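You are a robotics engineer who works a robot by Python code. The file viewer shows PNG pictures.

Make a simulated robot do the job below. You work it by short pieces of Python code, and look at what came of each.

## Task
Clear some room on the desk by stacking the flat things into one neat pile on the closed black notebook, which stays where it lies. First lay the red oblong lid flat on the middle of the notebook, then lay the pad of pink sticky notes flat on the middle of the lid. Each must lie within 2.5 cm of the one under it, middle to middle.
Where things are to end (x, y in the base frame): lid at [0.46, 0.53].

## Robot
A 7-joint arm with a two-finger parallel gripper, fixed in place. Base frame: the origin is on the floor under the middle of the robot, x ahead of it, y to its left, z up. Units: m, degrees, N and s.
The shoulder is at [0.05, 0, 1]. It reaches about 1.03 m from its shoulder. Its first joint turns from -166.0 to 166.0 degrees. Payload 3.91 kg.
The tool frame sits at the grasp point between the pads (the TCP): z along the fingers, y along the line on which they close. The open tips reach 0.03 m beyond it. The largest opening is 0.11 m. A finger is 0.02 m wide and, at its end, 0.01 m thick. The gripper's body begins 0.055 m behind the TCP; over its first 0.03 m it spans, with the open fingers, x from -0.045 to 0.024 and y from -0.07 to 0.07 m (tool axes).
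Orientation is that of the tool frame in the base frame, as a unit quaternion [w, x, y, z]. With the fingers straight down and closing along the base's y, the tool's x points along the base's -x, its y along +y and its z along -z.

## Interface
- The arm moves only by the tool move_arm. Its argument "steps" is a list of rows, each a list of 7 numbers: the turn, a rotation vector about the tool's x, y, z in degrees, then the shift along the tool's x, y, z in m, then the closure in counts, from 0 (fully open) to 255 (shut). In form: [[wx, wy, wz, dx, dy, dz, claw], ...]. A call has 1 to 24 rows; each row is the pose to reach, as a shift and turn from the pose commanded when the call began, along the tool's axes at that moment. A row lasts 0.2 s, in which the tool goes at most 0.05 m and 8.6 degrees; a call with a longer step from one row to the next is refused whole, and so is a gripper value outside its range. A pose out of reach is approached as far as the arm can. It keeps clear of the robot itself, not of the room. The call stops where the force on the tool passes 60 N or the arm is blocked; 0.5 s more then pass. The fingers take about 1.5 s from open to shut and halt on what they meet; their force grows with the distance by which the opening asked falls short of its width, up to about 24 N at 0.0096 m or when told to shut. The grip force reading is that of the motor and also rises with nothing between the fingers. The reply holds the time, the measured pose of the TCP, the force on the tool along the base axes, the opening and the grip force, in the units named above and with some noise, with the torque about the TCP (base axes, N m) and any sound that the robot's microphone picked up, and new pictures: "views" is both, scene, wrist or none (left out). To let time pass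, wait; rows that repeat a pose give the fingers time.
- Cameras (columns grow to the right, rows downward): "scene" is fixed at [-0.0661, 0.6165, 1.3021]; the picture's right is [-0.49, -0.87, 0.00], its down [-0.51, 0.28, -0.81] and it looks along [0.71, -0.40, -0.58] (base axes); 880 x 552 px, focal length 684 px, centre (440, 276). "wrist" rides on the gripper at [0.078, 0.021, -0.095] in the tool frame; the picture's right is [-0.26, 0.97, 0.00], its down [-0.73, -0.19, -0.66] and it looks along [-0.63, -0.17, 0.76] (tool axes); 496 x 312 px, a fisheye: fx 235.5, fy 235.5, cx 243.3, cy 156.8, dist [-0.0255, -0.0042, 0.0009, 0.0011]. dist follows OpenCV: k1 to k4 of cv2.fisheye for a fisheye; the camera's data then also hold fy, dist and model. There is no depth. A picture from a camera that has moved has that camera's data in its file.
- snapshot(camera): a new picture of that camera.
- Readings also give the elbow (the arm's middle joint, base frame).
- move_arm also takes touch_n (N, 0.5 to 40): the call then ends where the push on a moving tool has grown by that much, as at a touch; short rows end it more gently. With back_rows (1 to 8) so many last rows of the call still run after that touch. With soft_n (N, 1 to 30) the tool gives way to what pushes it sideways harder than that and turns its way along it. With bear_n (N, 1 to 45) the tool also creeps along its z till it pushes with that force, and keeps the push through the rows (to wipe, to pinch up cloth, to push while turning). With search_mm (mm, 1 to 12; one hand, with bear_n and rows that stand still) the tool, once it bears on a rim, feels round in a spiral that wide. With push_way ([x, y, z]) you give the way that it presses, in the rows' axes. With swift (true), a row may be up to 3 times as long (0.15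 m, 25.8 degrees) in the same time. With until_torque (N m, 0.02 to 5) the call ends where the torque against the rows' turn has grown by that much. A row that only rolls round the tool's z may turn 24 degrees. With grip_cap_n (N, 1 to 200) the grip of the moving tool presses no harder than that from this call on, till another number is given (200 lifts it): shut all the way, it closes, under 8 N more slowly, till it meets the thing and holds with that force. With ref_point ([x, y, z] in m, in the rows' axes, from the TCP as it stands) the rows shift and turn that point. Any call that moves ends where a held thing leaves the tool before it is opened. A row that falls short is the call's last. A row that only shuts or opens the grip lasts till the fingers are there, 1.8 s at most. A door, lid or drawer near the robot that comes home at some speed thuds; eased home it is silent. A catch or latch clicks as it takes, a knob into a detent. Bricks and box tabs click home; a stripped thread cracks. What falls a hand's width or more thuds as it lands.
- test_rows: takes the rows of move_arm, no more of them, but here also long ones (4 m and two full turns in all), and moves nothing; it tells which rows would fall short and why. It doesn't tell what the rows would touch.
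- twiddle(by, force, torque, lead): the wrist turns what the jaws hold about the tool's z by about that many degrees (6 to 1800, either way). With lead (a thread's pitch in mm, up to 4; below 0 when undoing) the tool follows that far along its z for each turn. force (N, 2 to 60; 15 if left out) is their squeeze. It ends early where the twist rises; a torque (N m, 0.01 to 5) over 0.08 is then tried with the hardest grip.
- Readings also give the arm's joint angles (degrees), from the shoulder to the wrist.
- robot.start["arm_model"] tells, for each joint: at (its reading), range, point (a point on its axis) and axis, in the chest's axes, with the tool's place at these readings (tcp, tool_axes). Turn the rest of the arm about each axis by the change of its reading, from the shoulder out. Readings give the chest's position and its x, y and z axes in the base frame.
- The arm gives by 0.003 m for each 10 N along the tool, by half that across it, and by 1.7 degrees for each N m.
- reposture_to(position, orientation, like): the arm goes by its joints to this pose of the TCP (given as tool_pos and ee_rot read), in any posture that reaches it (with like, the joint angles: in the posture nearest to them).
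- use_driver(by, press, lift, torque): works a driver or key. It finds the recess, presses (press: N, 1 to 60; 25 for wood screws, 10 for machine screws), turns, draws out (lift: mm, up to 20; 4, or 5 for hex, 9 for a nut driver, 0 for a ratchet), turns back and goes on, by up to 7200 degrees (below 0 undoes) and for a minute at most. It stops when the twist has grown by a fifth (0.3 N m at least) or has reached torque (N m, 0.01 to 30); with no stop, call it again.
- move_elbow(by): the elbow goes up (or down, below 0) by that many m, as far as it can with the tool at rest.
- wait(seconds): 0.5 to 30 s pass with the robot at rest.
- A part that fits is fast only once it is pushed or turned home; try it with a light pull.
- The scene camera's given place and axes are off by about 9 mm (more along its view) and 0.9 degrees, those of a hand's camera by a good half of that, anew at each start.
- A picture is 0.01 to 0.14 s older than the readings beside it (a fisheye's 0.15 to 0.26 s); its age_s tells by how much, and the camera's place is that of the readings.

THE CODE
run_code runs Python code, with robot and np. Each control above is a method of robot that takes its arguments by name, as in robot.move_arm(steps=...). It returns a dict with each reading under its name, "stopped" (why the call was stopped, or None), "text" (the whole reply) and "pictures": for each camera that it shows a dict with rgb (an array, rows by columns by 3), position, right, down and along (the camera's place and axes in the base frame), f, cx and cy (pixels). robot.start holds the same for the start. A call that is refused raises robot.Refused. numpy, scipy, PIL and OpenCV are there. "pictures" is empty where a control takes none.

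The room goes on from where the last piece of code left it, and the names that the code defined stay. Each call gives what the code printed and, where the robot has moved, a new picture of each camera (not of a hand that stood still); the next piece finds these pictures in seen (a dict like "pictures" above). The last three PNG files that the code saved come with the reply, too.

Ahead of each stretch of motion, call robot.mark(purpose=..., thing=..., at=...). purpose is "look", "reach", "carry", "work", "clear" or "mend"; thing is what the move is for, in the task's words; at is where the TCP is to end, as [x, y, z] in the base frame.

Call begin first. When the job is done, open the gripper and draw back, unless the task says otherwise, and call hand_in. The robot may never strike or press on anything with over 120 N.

Request:
begin()

```text
The code runs in /workdir/runs/start0.
time_s: 0.0
tool_pos: [0.5958, -0.0041, 1.0026]
ee_rot: [-0.001, 0.0, 1.0, 0.0]
wrist_force: [0.5, -0.5, 0.0]
torque: [0.03, 0.02, -0.02]
width: 0.1102
grasp_force: 0.0
joint angles: [-0.9, 20.3, -1.6, 100.7, 0.6, 59.0, -0.9]
elbow: [0.2373, 0.0008, 1.3804]
chest position: [0.0015, -0.0005, 0.9998]
chest axes: [[1.0, 0.0, -0.0001], [0.0, 1.0, 0.0], [0.0001, 0.0, 1.0]]
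at 0 s; pictures: scene, wrist
```

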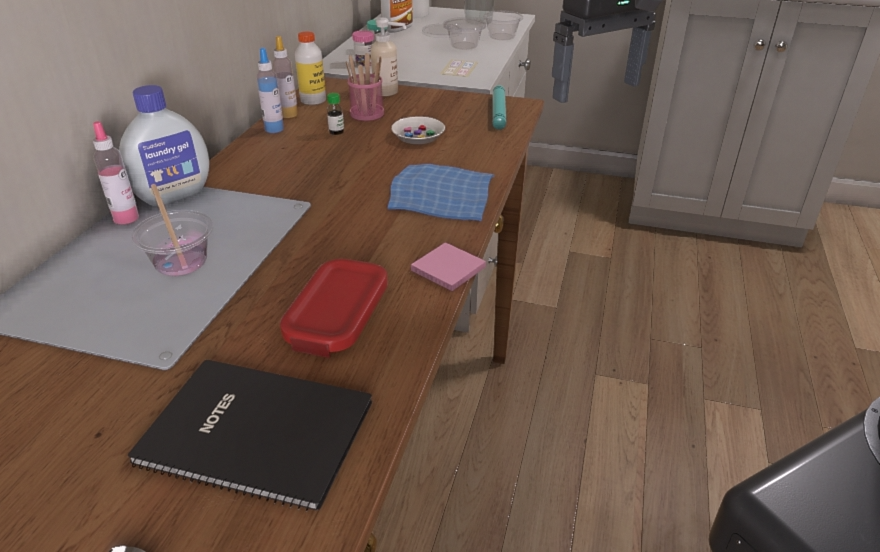

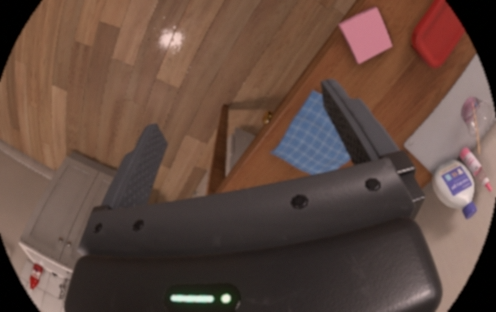

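```python
from PIL import Image
import cv2
s=robot.start
print(s.keys()); print(s['arm_model'])
for k,p in s['pictures'].items():
    print(k,{a:b for a,b in p.items() if a!='rgb'})
sc=s['pictures']['scene']; wr=s['pictures']['wrist']
def crop(p,box,z,name):
    im=Image.fromarray(p['rgb'] if isinstance(p,dict) else p).crop(box); im=im.resize((im.width*z,im.height*z),Image.BICUBIC); im.save(name)
crop(sc,(260,220,510,380),5,'a.png')
crop(sc,(110,340,400,530),4,'b.png')
crop(wr,(296,0,496,130),6,'c.png')
```

```text
dict_keys(['stopped', 'text', 'time_s', 'tool_pos', 'ee_rot', 'wrist_force', 'torque', 'width', 'grasp_force', 'joint angles', 'elbow', 'chest position', 'chest axes', 'pictures', 'arm_model'])
{'at': [-0.95, 20.32, -1.59, 100.68, 0.64, 59.0, -0.86], 'range': [[-164.0, 164.0], [-84.0, 118.0], [-147.0, 147.0], [2.0, 147.0], [-164.0, 164.0], [-115.0, 115.0], [-172.0, 172.0]], 'point': [[0.0499, 0.0, -0.1798], [0.0499, 0.0, 0.0002], [0.0937, 0.0007, 0.1184], [0.2329, 0.0019, 0.3804], [0.363, 0.0004, 0.3484], [0.5961, -0.0032, 0.2084], [0.5962, -0.0032, 0.1384]], 'axis': [[0.0001, 0.0, -1.0], [-0.0166, 0.9999, 0.0], [0.3472, 0.0057, 0.9378], [0.0094, 0.9999, -0.0096], [0.8572, -0.013, -0.5148], [0.0152, 0.9999, 0.0], [0.0003, 0.0, -1.0]], 'slides': [False, False, False, False, False, False, False], 'tcp': [0.5962, -0.0032, 0.0034], 'tool_axes': [[-1.0, 0.0001, -0.0003], [0.0001, 1.0, 0.0], [0.0003, 0.0, -1.0]]}
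scene {'position': array([-0.0661,  0.6165,  1.3021]), 'right': array([-0.4872, -0.8733,  0.    ]), 'down': array([-0.5105,  0.2848, -0.8114]), 'along': array([ 0.7085, -0.3953, -0.5845]), 'f': 684.0, 'cx': 440.0, 'cy': 276.0, 'age_s': 0.103}
wrist {'position': array([0.5184, 0.0176, 1.0966]), 'right': array([ 2.575e-01,  9.663e-01, -1.000e-04]), 'down': array([ 0.7282, -0.1941,  0.6574]), 'along': array([ 0.6352, -0.1694, -0.7536]), 'f': 235.5, 'cx': 243.3, 'cy': 156.8, 'fy': 235.5, 'dist': array([-0.0255, -0.0042,  0.0009,  0.0011]), 'model': 'fisheye', 'age_s': 0.22}
at 0 s; pictures: a.png, b.png, c.png
```

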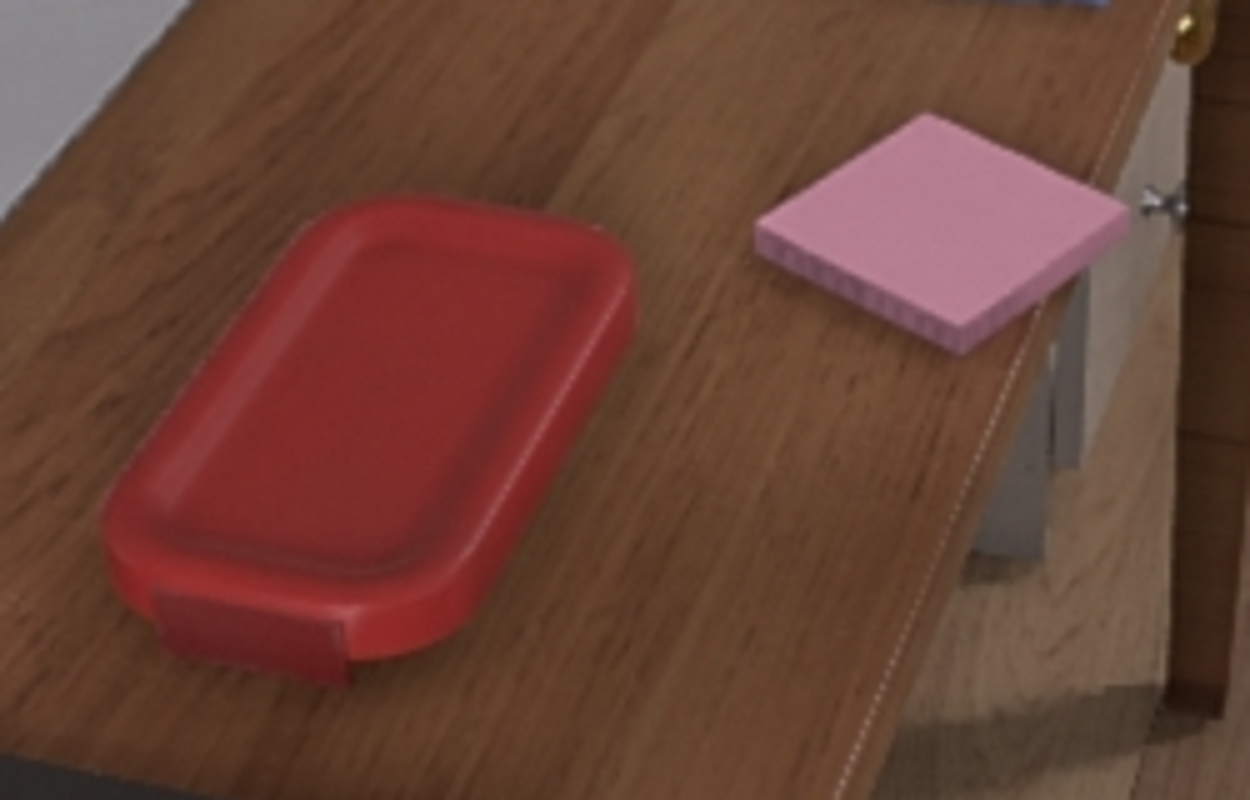

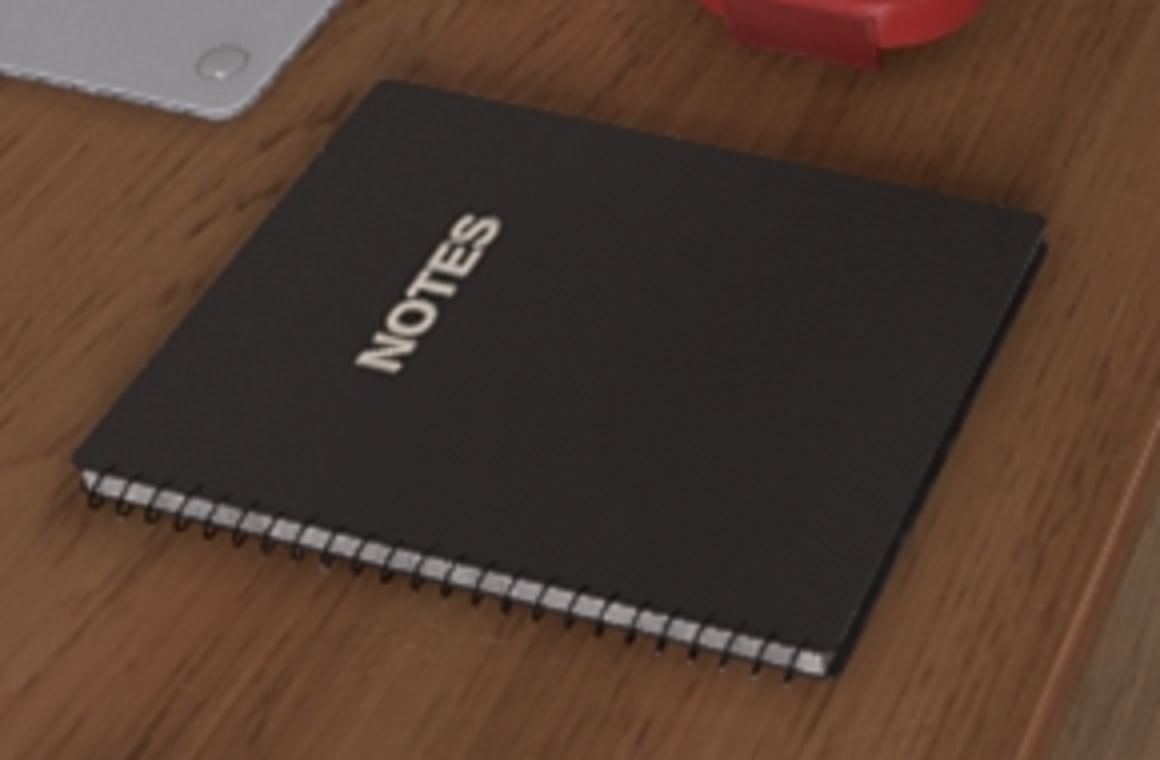

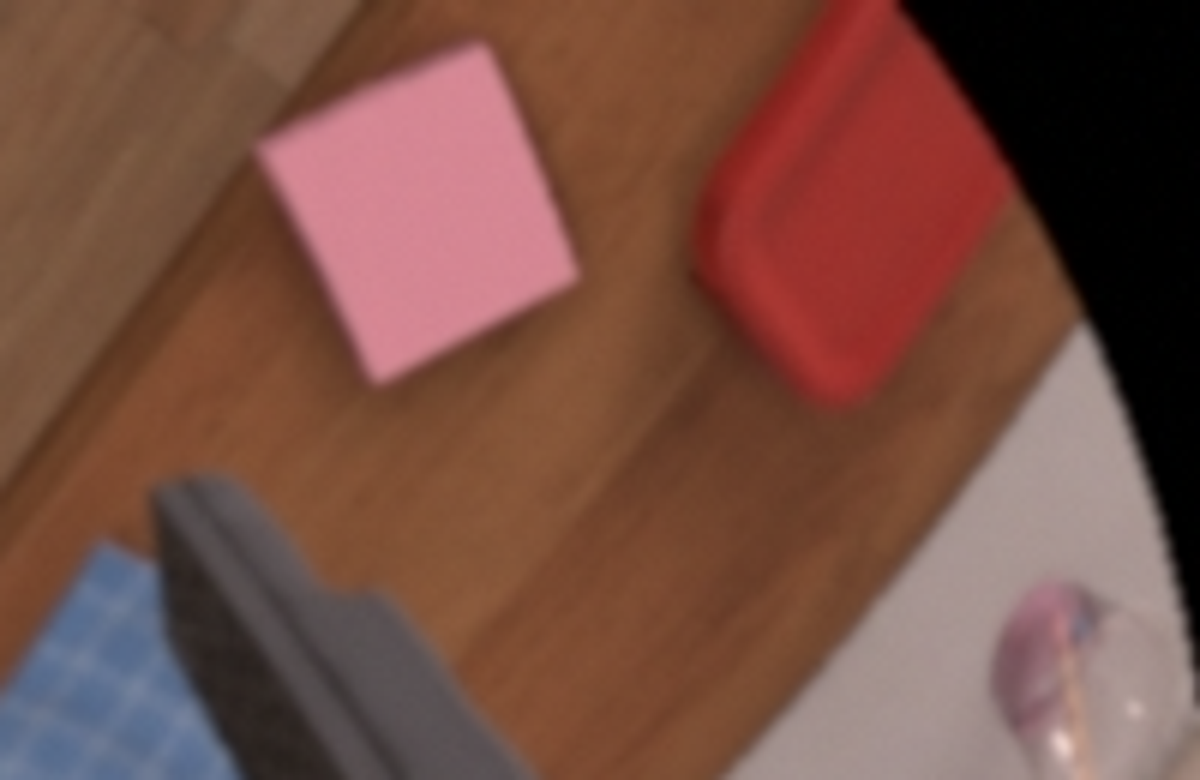

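```python
def ray(p,uv):
    u,v=uv
    if p.get('model')=='fisheye':
        K=np.array([[p['f'],0,p['cx']],[0,p['fy'],p['cy']],[0,0,1.]])
        x,y=cv2.fisheye.undistortPoints(np.array([[[u,v]]],float),K,np.array(p['dist'],float)).ravel()
    else: x,y=(u-p['cx'])/p['f'],(v-p['cy'])/p['f']
    d=p['along']+x*p['right']+y*p['down']; return d/np.linalg.norm(d)
def onz(p,uv,z):
    d=ray(p,uv); return p['position']+d*(z-p['position'][2])/d[2]
def tri(obs):
    A=np.zeros((3,3));b=np.zeros(3)
    for p,uv in obs:
        d=ray(p,uv);M=np.eye(3)-np.outer(d,d);A+=M;b+=M@p['position']
    X=np.linalg.solve(A,b)
    return X,[np.linalg.norm(np.cross(X-p['position'],ray(p,uv))) for p,uv in obs]
def proj(p,X):
    X=np.atleast_2d(X)-p['position']; c=np.stack([X@p['right'],X@p['down'],X@p['along']],1)
    if p.get('model')=='fisheye':
        r=np.hypot(c[:,0],c[:,1]); th=np.arctan2(r,c[:,2]); k=p['dist']
        td=th*(1+k[0]*th**2+k[1]*th**4+k[2]*th**6+k[3]*th**8)
        return np.stack([p['cx']+p['f']*td*c[:,0]/r,p['cy']+p['fy']*td*c[:,1]/r],1)
    return np.stack([p['cx']+p['f']*c[:,0]/c[:,2],p['cy']+p['f']*c[:,1]/c[:,2]],1)
np.set_printoptions(precision=4,suppress=True)
A=lambda x,y:(260+x/5-.5,220+y/5-.5); B=lambda x,y:(110+x/4-.5,340+y/4-.5); C=lambda x,y:(296+x/6-.5,y/6-.5)
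ps=[A(1131,208),A(960,322),A(757,222),A(927,113)]; pw=[C(256,150),C(485,42),C(580,275),C(378,388)]
for a,b in zip(ps,pw): print(tri([(sc,a),(wr,b)]))
print('cloth',tri([(sc,(482,220)),(wr,C(103,540))]))
for z in (.74,.75,.76,.77):
    print(z)
    for nm,p,pts in (('pad s',sc,ps),('pad w',wr,pw),('nb',sc,[B(72,460),B(380,78),B(1048,216),B(838,652)])):
        P=np.array([onz(p,u,z) for u in pts]); print(nm,P.mean(0),np.linalg.norm(P-np.roll(P,1,0),axis=1),[round(np.degrees(np.arctan2(*(P[i]-P[i-1])[[1,0]])),1) for i in range(4)])
```

```text
(array([0.605 , 0.1559, 0.7383]), [np.float64(0.010655108446312645), np.float64(0.010655108446312725)])
(array([0.5772, 0.2292, 0.7409]), [np.float64(0.010707300021343746), np.float64(0.010707300021343945)])
(array([0.6482, 0.2571, 0.7401]), [np.float64(0.009687174308208864), np.float64(0.009687174308209107)])
(array([0.6779, 0.185 , 0.7385]), [np.float64(0.008893332599543134), np.float64(0.008893332599542897)])
cloth (array([0.7147, 0.0965, 0.7326]), [np.float64(0.008187525781403993), np.float64(0.008187525781403932)])
0.74
pad s [0.6391 0.2094 0.74  ] [0.0776 0.0751 0.0755 0.0759] [np.float64(-159.8), np.float64(108.7), np.float64(20.8), np.float64(-69.7)]
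pad w [0.6186 0.1988 0.74  ] [0.079  0.0783 0.076  0.077 ] [np.float64(-157.5), np.float64(110.1), np.float64(21.6), np.float64(-67.6)]
nb [0.4753 0.5435 0.74  ] [0.214  0.1495 0.2135 0.1501] [np.float64(45.1), np.float64(-44.3), np.float64(-134.7), np.float64(135.9)]
0.75
pad s [0.6265 0.2167 0.75  ] [0.0762 0.0737 0.0742 0.0746] [np.float64(-159.8), np.float64(108.7), np.float64(20.8), np.float64(-69.7)]
pad w [0.6158 0.1937 0.75  ] [0.0768 0.0761 0.0739 0.0749] [np.float64(-157.5), np.float64(110.1), np.float64(21.6), np.float64(-67.6)]
nb [0.4657 0.5448 0.75  ] [0.2102 0.1469 0.2097 0.1475] [np.float64(45.1), np.float64(-44.3), np.float64(-134.7), np.float64(135.9)]
0.76
pad s [0.614  0.2239 0.76  ] [0.0749 0.0724 0.0728 0.0732] [np.float64(-159.8), np.float64(108.7), np.float64(20.8), np.float64(-69.7)]
pad w [0.613  0.1886 0.76  ] [0.0746 0.0739 0.0717 0.0727] [np.float64(-157.5), np.float64(110.1), np.float64(21.6), np.float64(-67.6)]
nb [0.456  0.5461 0.76  ] [0.2064 0.1442 0.2059 0.1448] [np.float64(45.1), np.float64(-44.3), np.float64(-134.7), np.float64(135.9)]
0.77
pad s [0.6014 0.2312 0.77  ] [0.0735 0.071  0.0715 0.0719] [np.float64(-159.8), np.float64(108.7), np.float64(20.8), np.float64(-69.7)]
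pad w [0.6102 0.1835 0.77  ] [0.0724 0.0717 0.0696 0.0705] [np.float64(-157.5), np.float64(110.1), np.float64(21.6), np.float64(-67.6)]
nb [0.4464 0.5474 0.77  ] [0.2026 0.1416 0.2021 0.1421] [np.float64(45.1), np.float64(-44.3), np.float64(-134.7), np.float64(135.9)]
at 0 s; pictures: none, as the robot has not moved
```

```python
crop(sc,(530,0,680,120),8,'a.png')
crop(sc,(270,250,400,365),9,'b.png')
crop(wr,(60,60,440,240),4,'c.png')
for y in (-.055,.055):
  for dy in (0,.01):
    print(proj(sc,[[.5958+dx,-.0041+y+np.sign(y)*dy,1.0026-.03] for dx in(-.01,.01)]), proj(wr,[[.5958+dx,-.0041+y+np.sign(y)*dy,1.0026-.03] for dx in(-.01,.01)]))
for z in(.755,.76):
  for nm,u in dict(l1=A(112,492),l2=A(300,232),r1=A(462,568),r2=A(625,290),far1=A(420,196),far2=A(570,218),n1=A(157,590),n2=A(343,622)).items(): print(nm,onz(sc,u,z))
```

```text
[[642.1844  84.6125]
 [631.9997  80.0472]] [[158.4023 130.5449]
 [170.8536 152.6082]]
[[647.7752  83.3251]
 [637.549   78.7984]] [[146.4478 134.0368]
 [159.229  155.3666]]
[[577.3638  99.5391]
 [567.7121  94.5143]] [[326.0922  91.7963]
 [328.0854 119.0753]]
[[571.1512 100.9697]
 [561.5557  95.8997]] [[341.2751  89.218 ]
 [342.2387 116.4036]]
l1 [0.6153 0.4647 0.755 ]
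l2 [0.7002 0.3818 0.755 ]
r1 [0.5451 0.3992 0.755 ]
r2 [0.6309 0.3143 0.755 ]
far1 [0.7004 0.3456 0.755 ]
far2 [0.6697 0.313  0.755 ]
n1 [0.5737 0.4673 0.755 ]
n2 [0.5406 0.4321 0.755 ]
l1 [0.609  0.4661 0.76  ]
l2 [0.6932 0.3839 0.76  ]
r1 [0.5395 0.4012 0.76  ]
r2 [0.6245 0.3171 0.76  ]
far1 [0.6934 0.348  0.76  ]
far2 [0.663  0.3158 0.76  ]
n1 [0.5678 0.4686 0.76  ]
n2 [0.5351 0.4338 0.76  ]
at 0 s; pictures: a.png, b.png, c.png
```

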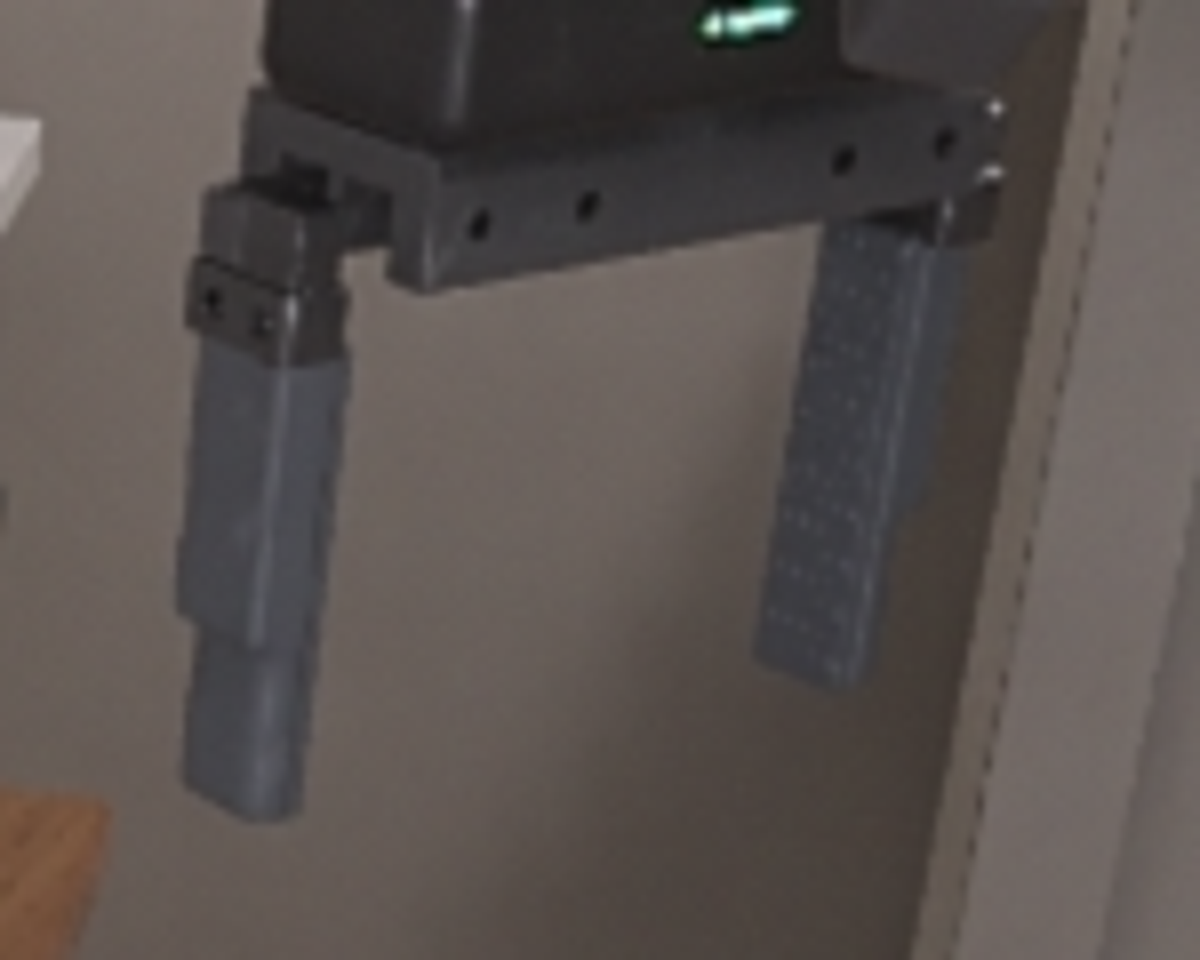

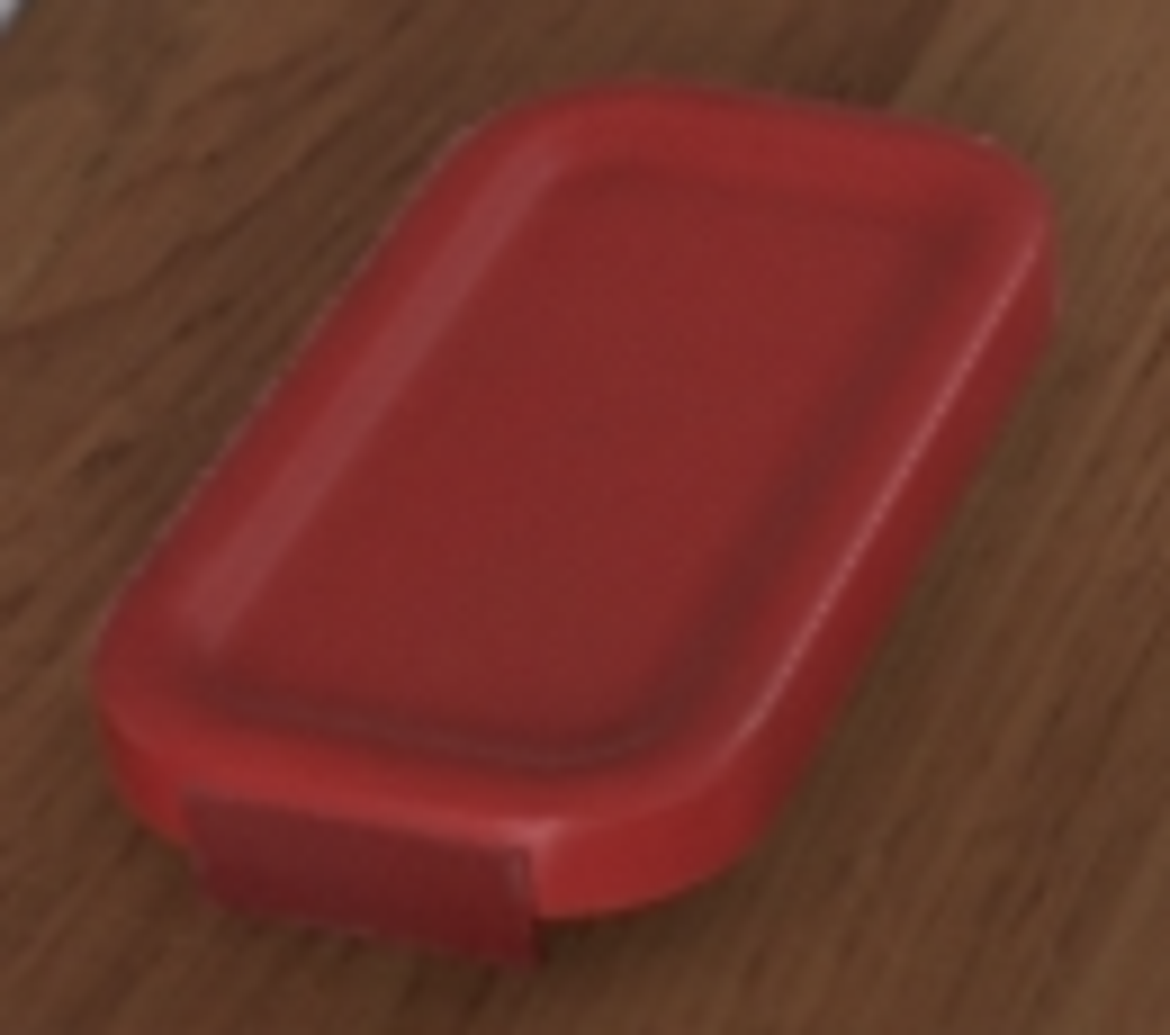

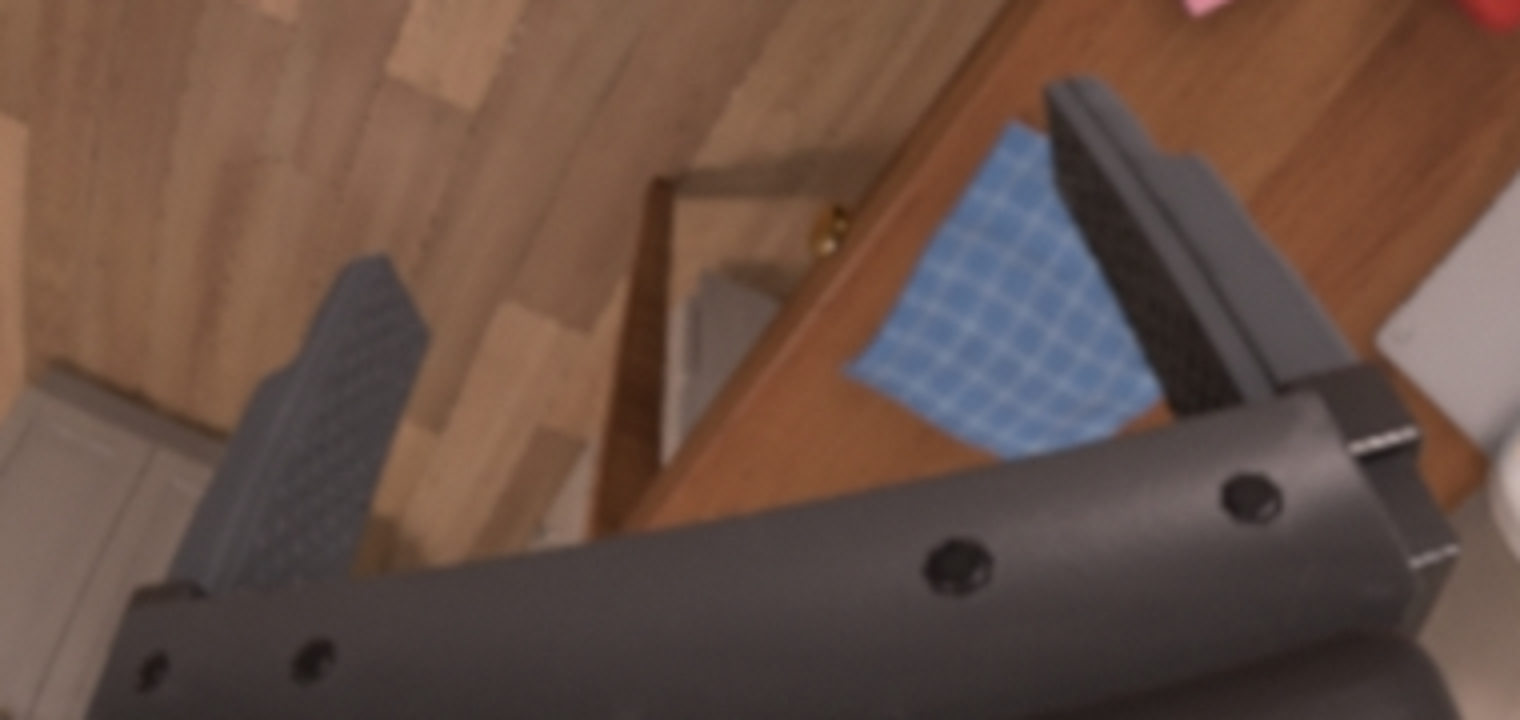

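```python
def avg(cam,n=6):
    ps=[robot.snapshot(camera=cam)['pictures'][cam] for _ in range(n)]
    p=dict(ps[-1]); p['rgb']=np.mean([q['rgb'] for q in ps],0).round().astype(np.uint8)
    for k in('position','right','down','along'): p[k]=np.mean([q[k] for q in ps],0)
    return p
sc0=avg('scene'); w0=avg('wrist')
print({a:b for a,b in w0.items() if a!='rgb'})
crop(w0,(196,0,496,230),5,'a.png')
crop(sc0,(80,70,330,290),5,'b.png')
crop(sc0,(370,150,550,380),5,'c.png')
```

```text
{'position': array([0.5184, 0.0176, 1.0966]), 'right': array([ 0.2575,  0.9663, -0.0001]), 'down': array([ 0.7282, -0.1941,  0.6574]), 'along': array([ 0.6352, -0.1694, -0.7536]), 'f': 235.5, 'cx': 243.3, 'cy': 156.8, 'fy': 235.5, 'dist': array([-0.0255, -0.0042,  0.0009,  0.0011]), 'model': 'fisheye', 'age_s': 0.22}
at 0 s; pictures: a.png, b.png, c.png
```

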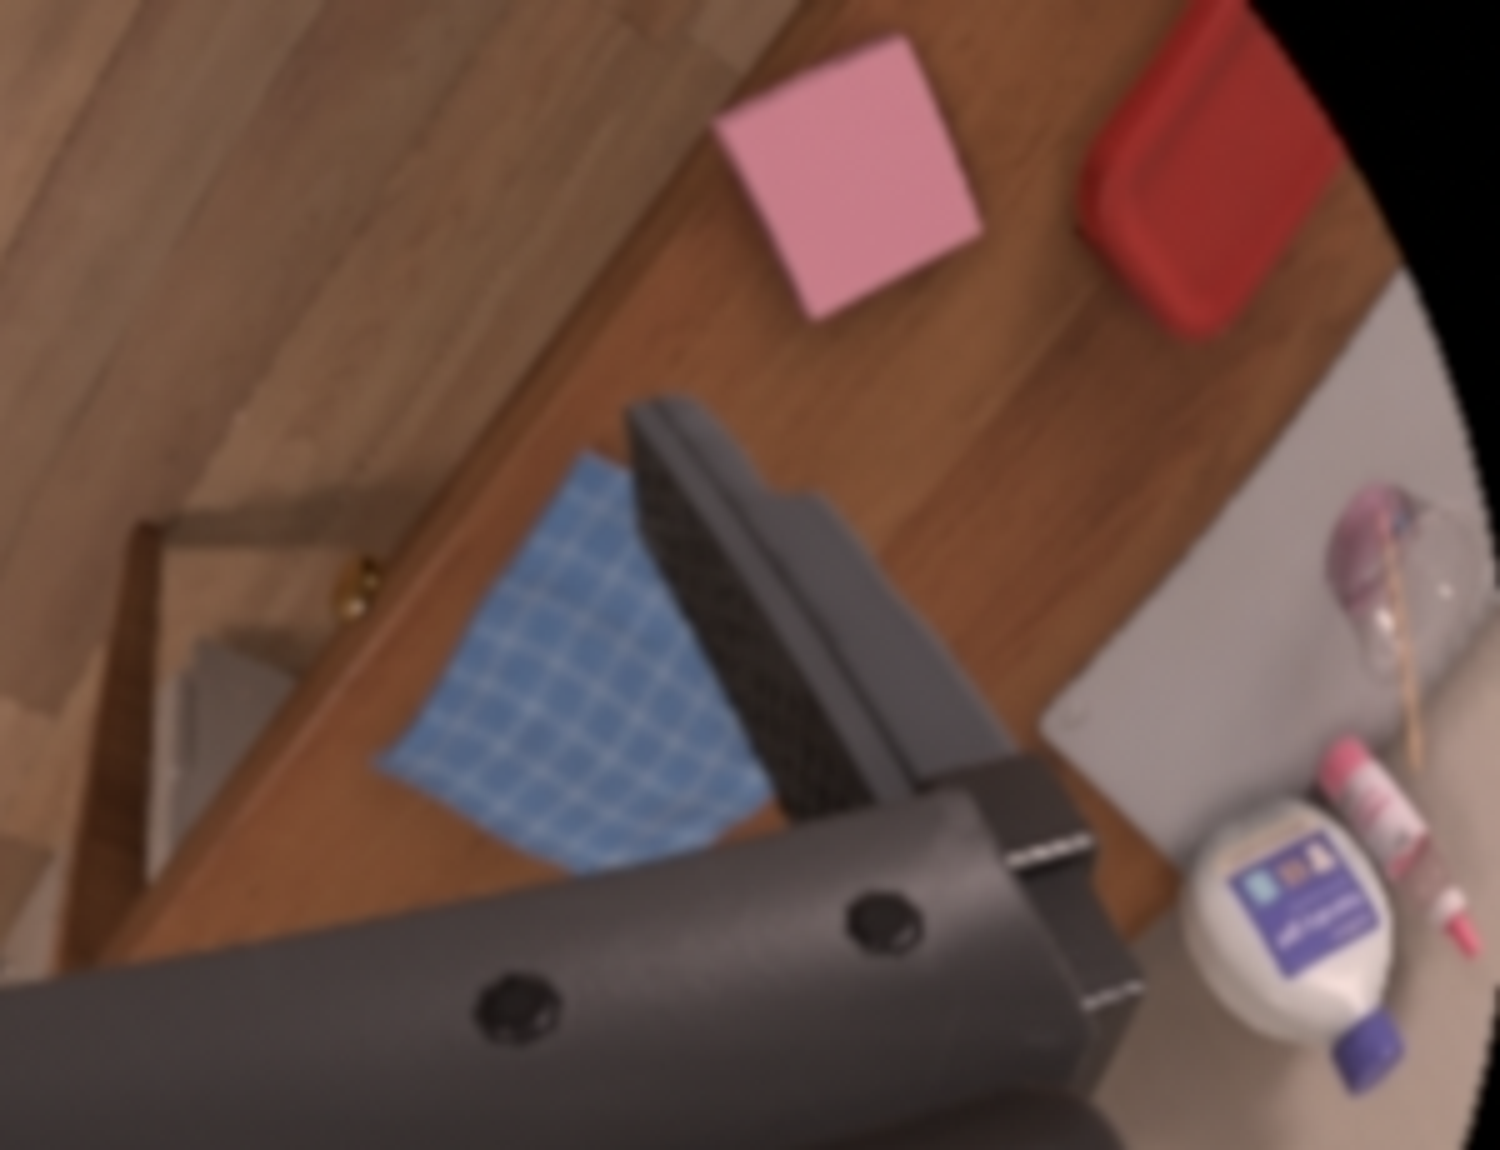

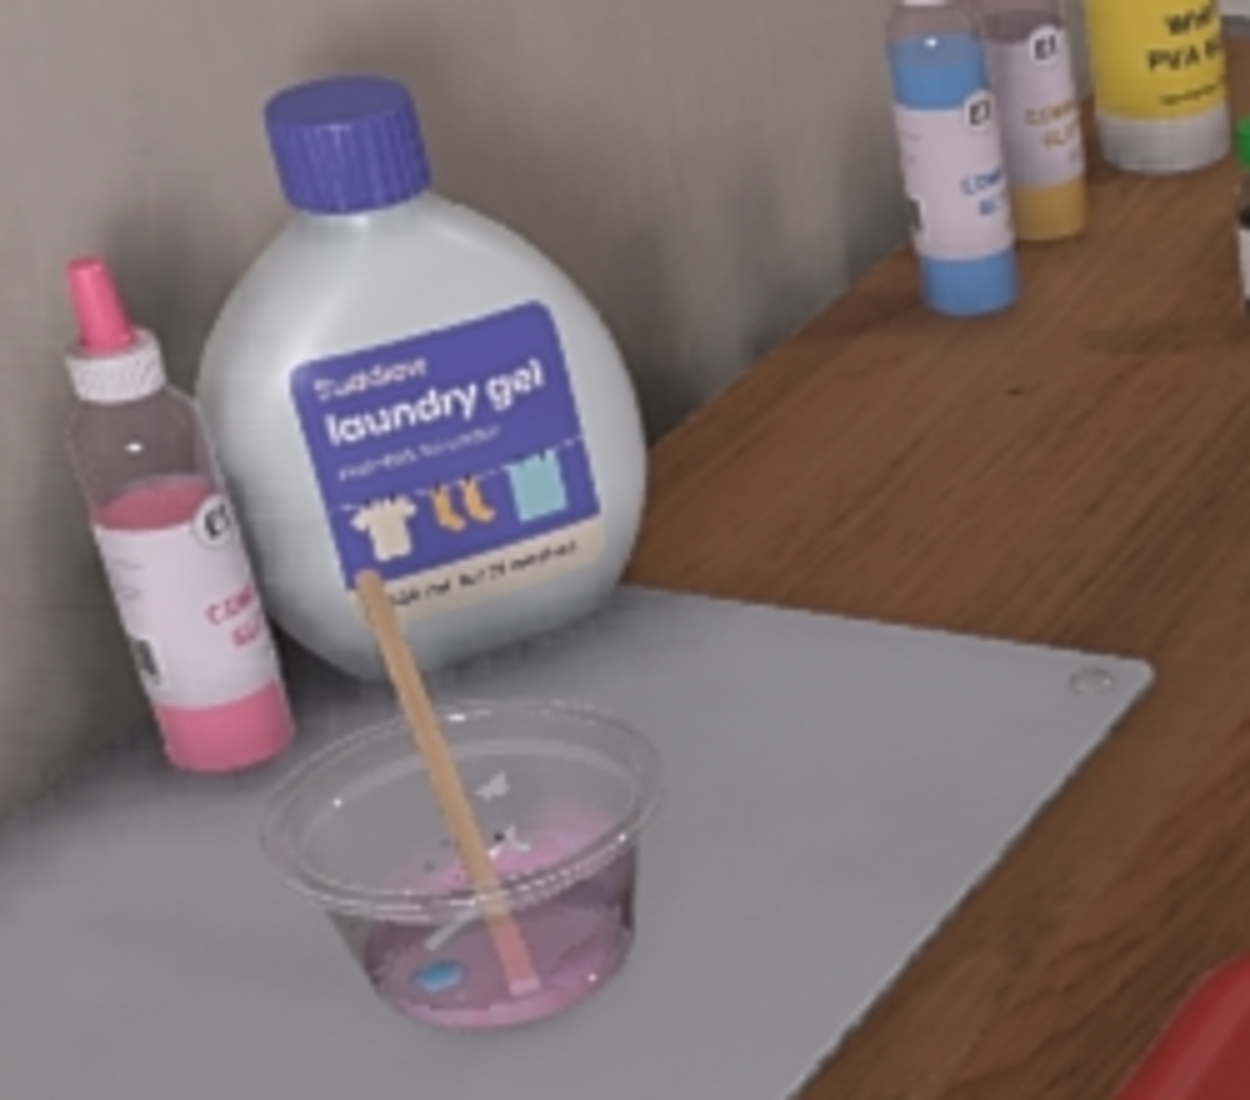

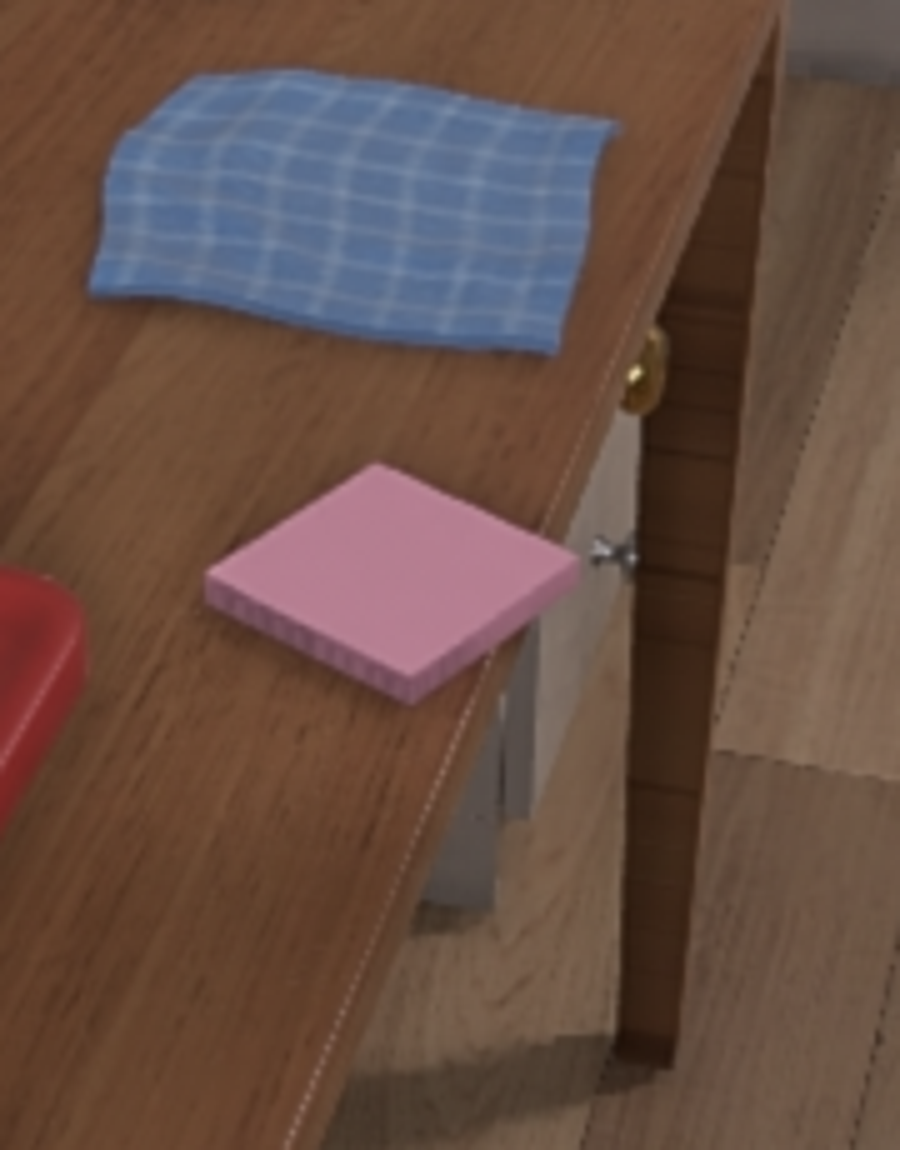

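```python
from scipy.spatial.transform import Rotation as Rot
from scipy.optimize import least_squares
def cc(x0,y0,z): return lambda x,y:(x0+x/z-.5,y0+y/z-.5)
def fix(p,e):
    M=np.stack([p['right'],p['down'],p['along']],1); q=dict(p)
    q['position']=p['position']+M@e[:3]; M2=M@Rot.from_rotvec(e[3:]).as_matrix()
    q['right'],q['down'],q['along']=M2.T; return q
def Rq(q): return Rot.from_quat([q[1],q[2],q[3],q[0]]).as_matrix()
a=cc(196,0,5);b=cc(80,70,5);c=cc(370,150,5)
F={'p0':[(sc0,c(581,559)),(w0,a(713,125))],'p1':[(sc0,c(411,676)),(w0,a(904,36))],'p2':[(sc0,c(205,573)),(w0,a(984,231))],'p3':[(sc0,c(377,461)),(w0,a(814,324))],
 'c0':[(sc0,c(557,352)),(w0,a(585,448))],'c1':[(sc0,c(622,122)),(w0,a(372,765))],'ring':[(sc0,b(1091,682)),(w0,a(1073,716))],
 'tip':[(sc0,b(85,263)),(w0,a(1472,953))],'stick':[(sc0,b(366,573)),(w0,a(1418,768))],'lab1':[(sc0,b(546,298)),(w0,a(1287,980))],'lab2':[(sc0,b(601,514)),(w0,a(1228,880))],'lab3':[(sc0,b(290,370)),(w0,a(1382,930))],
 'towel':[(sc0,b(537,487)),(w0,a(1262,887))],'foot':[(sc0,c(672,1068)),(w0,a(137,521))]}
Z={'foot':(0,.005)}
P0=np.array(s['tool_pos']);R0=Rq(s['ee_rot'])
a=cc(530,0,8);c=cc(60,60,4)
# fingertip points in tool frame: (picture, uv, TCP, R, local)
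T=[(sc0,a(757,660),P0,R0,(-1,-.055)),(sc0,a(845,692),P0,R0,(1,-.055)),(sc0,a(184,788),P0,R0,(-1,.065)),(sc0,a(255,825),P0,R0,(1,.065)),(sc0,a(300,814),P0,R0,(1,.055)),
 (w0,c(385,256),P0,R0,(1,-.055)),(w0,c(430,332),P0,R0,(-1,-.055)),(w0,c(1046,88),P0,R0,(1,.055)),(w0,c(1053,185),P0,R0,(-1,.055))]
nbuv=[B(72,460),B(380,78),B(1048,216),B(838,652)]
def BA(verbose=True,extra=None,tipsig=.002):
    global es,ew,X
    names=list(F)
    x0=np.r_[np.zeros(12),.01,.03,np.concatenate([tri(F[n])[0] for n in names])]
    def res(x,det=False):
        es,ew=x[:6],x[6:12]; f=lambda p:fix(p,ew if 'dist' in p else es)
        r=[es[:3]/[.006,.006,.01],es[3:]/np.radians(.6),ew[:3]/[.004,.004,.006],ew[3:]/np.radians(.4),[(x[12]-.01)/.001,(x[13]-.03)/tipsig]]
        Xs={n:x[14+3*i:17+3*i] for i,n in enumerate(names)}
        for n in names:
            for p,uv in F[n]:
                r.append((proj(f(p),Xs[n])[0]-uv)/.6)
                if det and np.abs(r[-1]).max()>1.5: print('res',n,r[-1]*.6)
            if n in Z: r.append([(Xs[n][2]-Z[n][0])/Z[n][1]])
        for p,uv,P,R,l in T:
            r.append((proj(f(p),P+R@[l[0]*x[12],l[1],x[13]])[0]-uv)/1.2)
            if det: print('tip',r[-1]*1.2)
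        zs=np.array([Xs['p%d'%i][2] for i in range(4)]); r.append((zs-zs.mean())/.0003)
        if extra: r+=extra(f,Xs)
        return np.concatenate(r)
    o=least_squares(res,x0,x_scale=.01,loss='soft_l1',f_scale=2); res(o.x,verbose)
    sd=np.sqrt(np.diag(np.linalg.inv(o.jac.T@o.jac)))
    es,ew=o.x[:6],o.x[6:12]; X={n:o.x[14+3*i:17+3*i] for i,n in enumerate(names)}
    print('cost',o.cost,'es',es[:3],np.degrees(es[3:]),'ew',ew[:3],np.degrees(ew[3:]),o.x[12:14])
    if verbose:
        for i,n in enumerate(names): print(n,X[n],sd[14+3*i:17+3*i])
BA()
fx=lambda p:fix(p,ew if 'dist' in p else es)
zt=X['p0'][2]
P=np.array([onz(fx(sc0),u,zt) for u in nbuv]);print('nb',P.mean(0),np.linalg.norm(P-np.roll(P,1,0),axis=1))
P=np.array([X['p%d'%i] for i in range(4)]);print('pad',P.mean(0),np.linalg.norm(P-np.roll(P,1,0),axis=1))
d=cc(270,250,9)
L=np.array([.7133,-.7009]);W=np.array([.7009,.7133])
for nm,u in dict(l1=d(120,605),l2=d(440,160),r1=d(760,725),r2=d(1030,265),far1=d(720,88),far2=d(920,122),n1=d(185,788),n2=d(530,845)).items():
    p=onz(fx(sc0),u,zt+.011); print(nm,p,p[:2]@L,p[:2]@W)
```

```text
tip [-0.4334  0.1862]
tip [-2.3824  0.3198]
tip [ 0.1769 -0.3591]
tip [-0.1818 -0.3975]
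tip [ 0.4557 -0.4148]
tip [-0.3426 -0.8604]
tip [-0.3185  0.0941]
tip [-0.547  -0.0748]
tip [0.3692 0.5438]
cost 10.838129640070665 es [ 0.009  -0.0004  0.0048] [ 0.071   0.3179 -0.2857] ew [0.0034 0.0063 0.0004] [-0.0402 -0.2335  0.5233] [0.009  0.0306]
p0 [0.6038 0.1504 0.7458] [0.0018 0.0019 0.0027]
p1 [0.5778 0.2226 0.7459] [0.0019 0.0021 0.0027]
p2 [0.6487 0.2496 0.7459] [0.0022 0.0023 0.0027]
p3 [0.6765 0.1777 0.7459] [0.0021 0.002  0.0027]
c0 [0.7116 0.0917 0.7404] [0.0022 0.0018 0.0029]
c1 [ 0.8284 -0.0083  0.744 ] [0.0032 0.0022 0.0033]
ring [0.8932 0.3302 0.7394] [0.0039 0.0032 0.0038]
tip [0.9873 0.5816 0.8999] [0.0052 0.0049 0.0044]
stick [0.9039 0.5357 0.8268] [0.0044 0.0044 0.0042]
lab1 [1.0096 0.4552 0.8543] [0.005  0.0041 0.0042]
lab2 [1.0059 0.4535 0.7803] [0.0051 0.0042 0.0044]
lab3 [0.9987 0.5348 0.8523] [0.0053 0.0046 0.0044]
towel [1.0033 0.4715 0.7953] [0.0051 0.0043 0.0044]
foot [ 1.0624 -0.2391 -0.0007] [0.0076 0.0066 0.0049]
nb [0.4642 0.53   0.7458] [0.2096 0.1473 0.2093 0.1482]
pad [0.6267 0.2    0.7459] [0.0777 0.0767 0.0758 0.0771]
l1 [0.6085 0.4495 0.7568] 0.11900079075888038 0.7471570740433732
l2 [0.689  0.3714 0.7568] 0.23115375462993876 0.7478038165791483
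r1 [0.542  0.3818 0.7568] 0.11897271662013015 0.6522145807312795
r2 [0.6207 0.3038 0.7568] 0.22983596940185094 0.6517677543714397
far1 [0.6865 0.326  0.7568] 0.2612272712948314 0.7137052107849952
far2 [0.6631 0.3025 0.7568] 0.26094002843414804 0.6805061666464581
n1 [0.567  0.4545 0.7568] 0.0858552357618066 0.7216180086237164
n2 [0.534  0.4183 0.7568] 0.08767072746951046 0.6726648679871029
at 0 s; pictures: none, as the robot has not moved
```

```python
from scipy.interpolate import BSpline
def Ry(yaw):
    a=np.radians(yaw); y=np.array([np.cos(a),np.sin(a),0]); z=np.array([0,0,-1.]); return np.stack([np.cross(y,z),y,z],1)
cmd=dict(p=np.array([.596,-.004,1.003]),yaw=90.,claw=0)
rs=[robot.snapshot(camera='scene') for _ in range(1)]; print(rs[0].keys(), rs[0]['text'])
def rows_of(poses):
    R=Ry(cmd['yaw'])
    return [[0,0,float(-(y-cmd['yaw']))]+[float(v) for v in R.T@(np.array(p)-cmd['p'])]+[int(round(c))] for p,y,c in poses]
def path(ctrl,yaw,claw=None,step=.04,dyaw=7.5,n=None,yw=(0,1),cw=(0,1)):
    Cp=np.array([cmd['p']]+list(ctrl)); k=min(3,len(Cp)-1); m=len(Cp)
    t=np.r_[np.zeros(k),np.linspace(0,1,m-k+1),np.ones(k)]; Q=BSpline(t,Cp,k)(np.linspace(0,1,400))
    S=np.r_[0,np.cumsum(np.linalg.norm(np.diff(Q,axis=0),axis=1))]
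    claw=cmd['claw'] if claw is None else claw
    tt=np.linspace(0,1,401); v=np.minimum(1,np.minimum(tt,1-tt)/.22+.08); U=np.r_[0,np.cumsum((v[1:]+v[:-1]))];U/=U[-1]
    for N in ([n] if n else range(2,25)):
        u=np.interp(np.arange(N+1)/N,tt,U)
        Pp=np.stack([np.interp(u*S[-1],S,Q[:,i]) for i in range(3)],1)
        Y=cmd['yaw']+(yaw-cmd['yaw'])*np.clip((u-yw[0])/(yw[1]-yw[0]),0,1); Cl=cmd['claw']+(claw-cmd['claw'])*np.clip((u-cw[0])/(cw[1]-cw[0]),0,1)
        if np.linalg.norm(np.diff(Pp,axis=0),axis=1).max()<=step and np.abs(np.diff(Y)).max()<=dyaw: break
    return list(zip(Pp[1:],Y[1:],Cl[1:]))
def go(poses,**kw):
    r=robot.move_arm(steps=rows_of(poses),**kw); print(r['text'])
    cmd.update(p=np.array(poses[-1][0],float),yaw=poses[-1][1],claw=poses[-1][2])
    if r['stopped']: cmd['p']=np.array(r['tool_pos'])
    R=Rq(r['ee_rot']); print('yaw',np.degrees(np.arctan2(R[1,1],R[0,1])),'z',R[:,2],'cmd',cmd)
    return r
tg=[.615,.376,.845]
ps_=path([[.61,.33,.96],tg],45.5)
t=robot.test_rows(steps=rows_of(ps_)); print(len(ps_),t['text'])
robot.mark(purpose='reach',thing='red oblong lid',at=tg)
r1=go(ps_)
sc1=avg('scene');w1=avg('wrist')
crop(w1,(0,0,496,312),3,'a.png'); crop(sc1,(240,140,500,380),5,'b.png')
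```

```text
dict_keys(['stopped', 'text', 'taken', 'pictures']) taken
14 every row is in reach
time_s: 3.2
tool_pos: [0.6162, 0.3758, 0.8435]
ee_rot: [0.0, 0.377, 0.926, -0.001]
wrist_force: [0.0, -0.7, -0.3]
torque: [-0.01, -0.01, -0.01]
width: 0.1102
grasp_force: 0.1
joint angles: [-36.7, 47.3, -4.8, 79.4, 4.3, 53.5, 75.1]
elbow: [0.3213, 0.1964, 1.2563]
joints allow a turn about the tool's z of: [130.0, -280.0]
chest position: [0.0015, -0.0004, 0.9998]
chest axes: [[1.0, 0.0, -0.0001], [0.0, 1.0, -0.0001], [0.0001, 0.0001, 1.0]]
yaw 45.69478696211421 z [-0.0008 -0.0019 -1.    ] cmd {'p': array([0.615, 0.376, 0.845]), 'yaw': np.float64(45.5), 'claw': np.float64(0.0)}
at 3 s; pictures: scene, wrist, a.png, b.png
```

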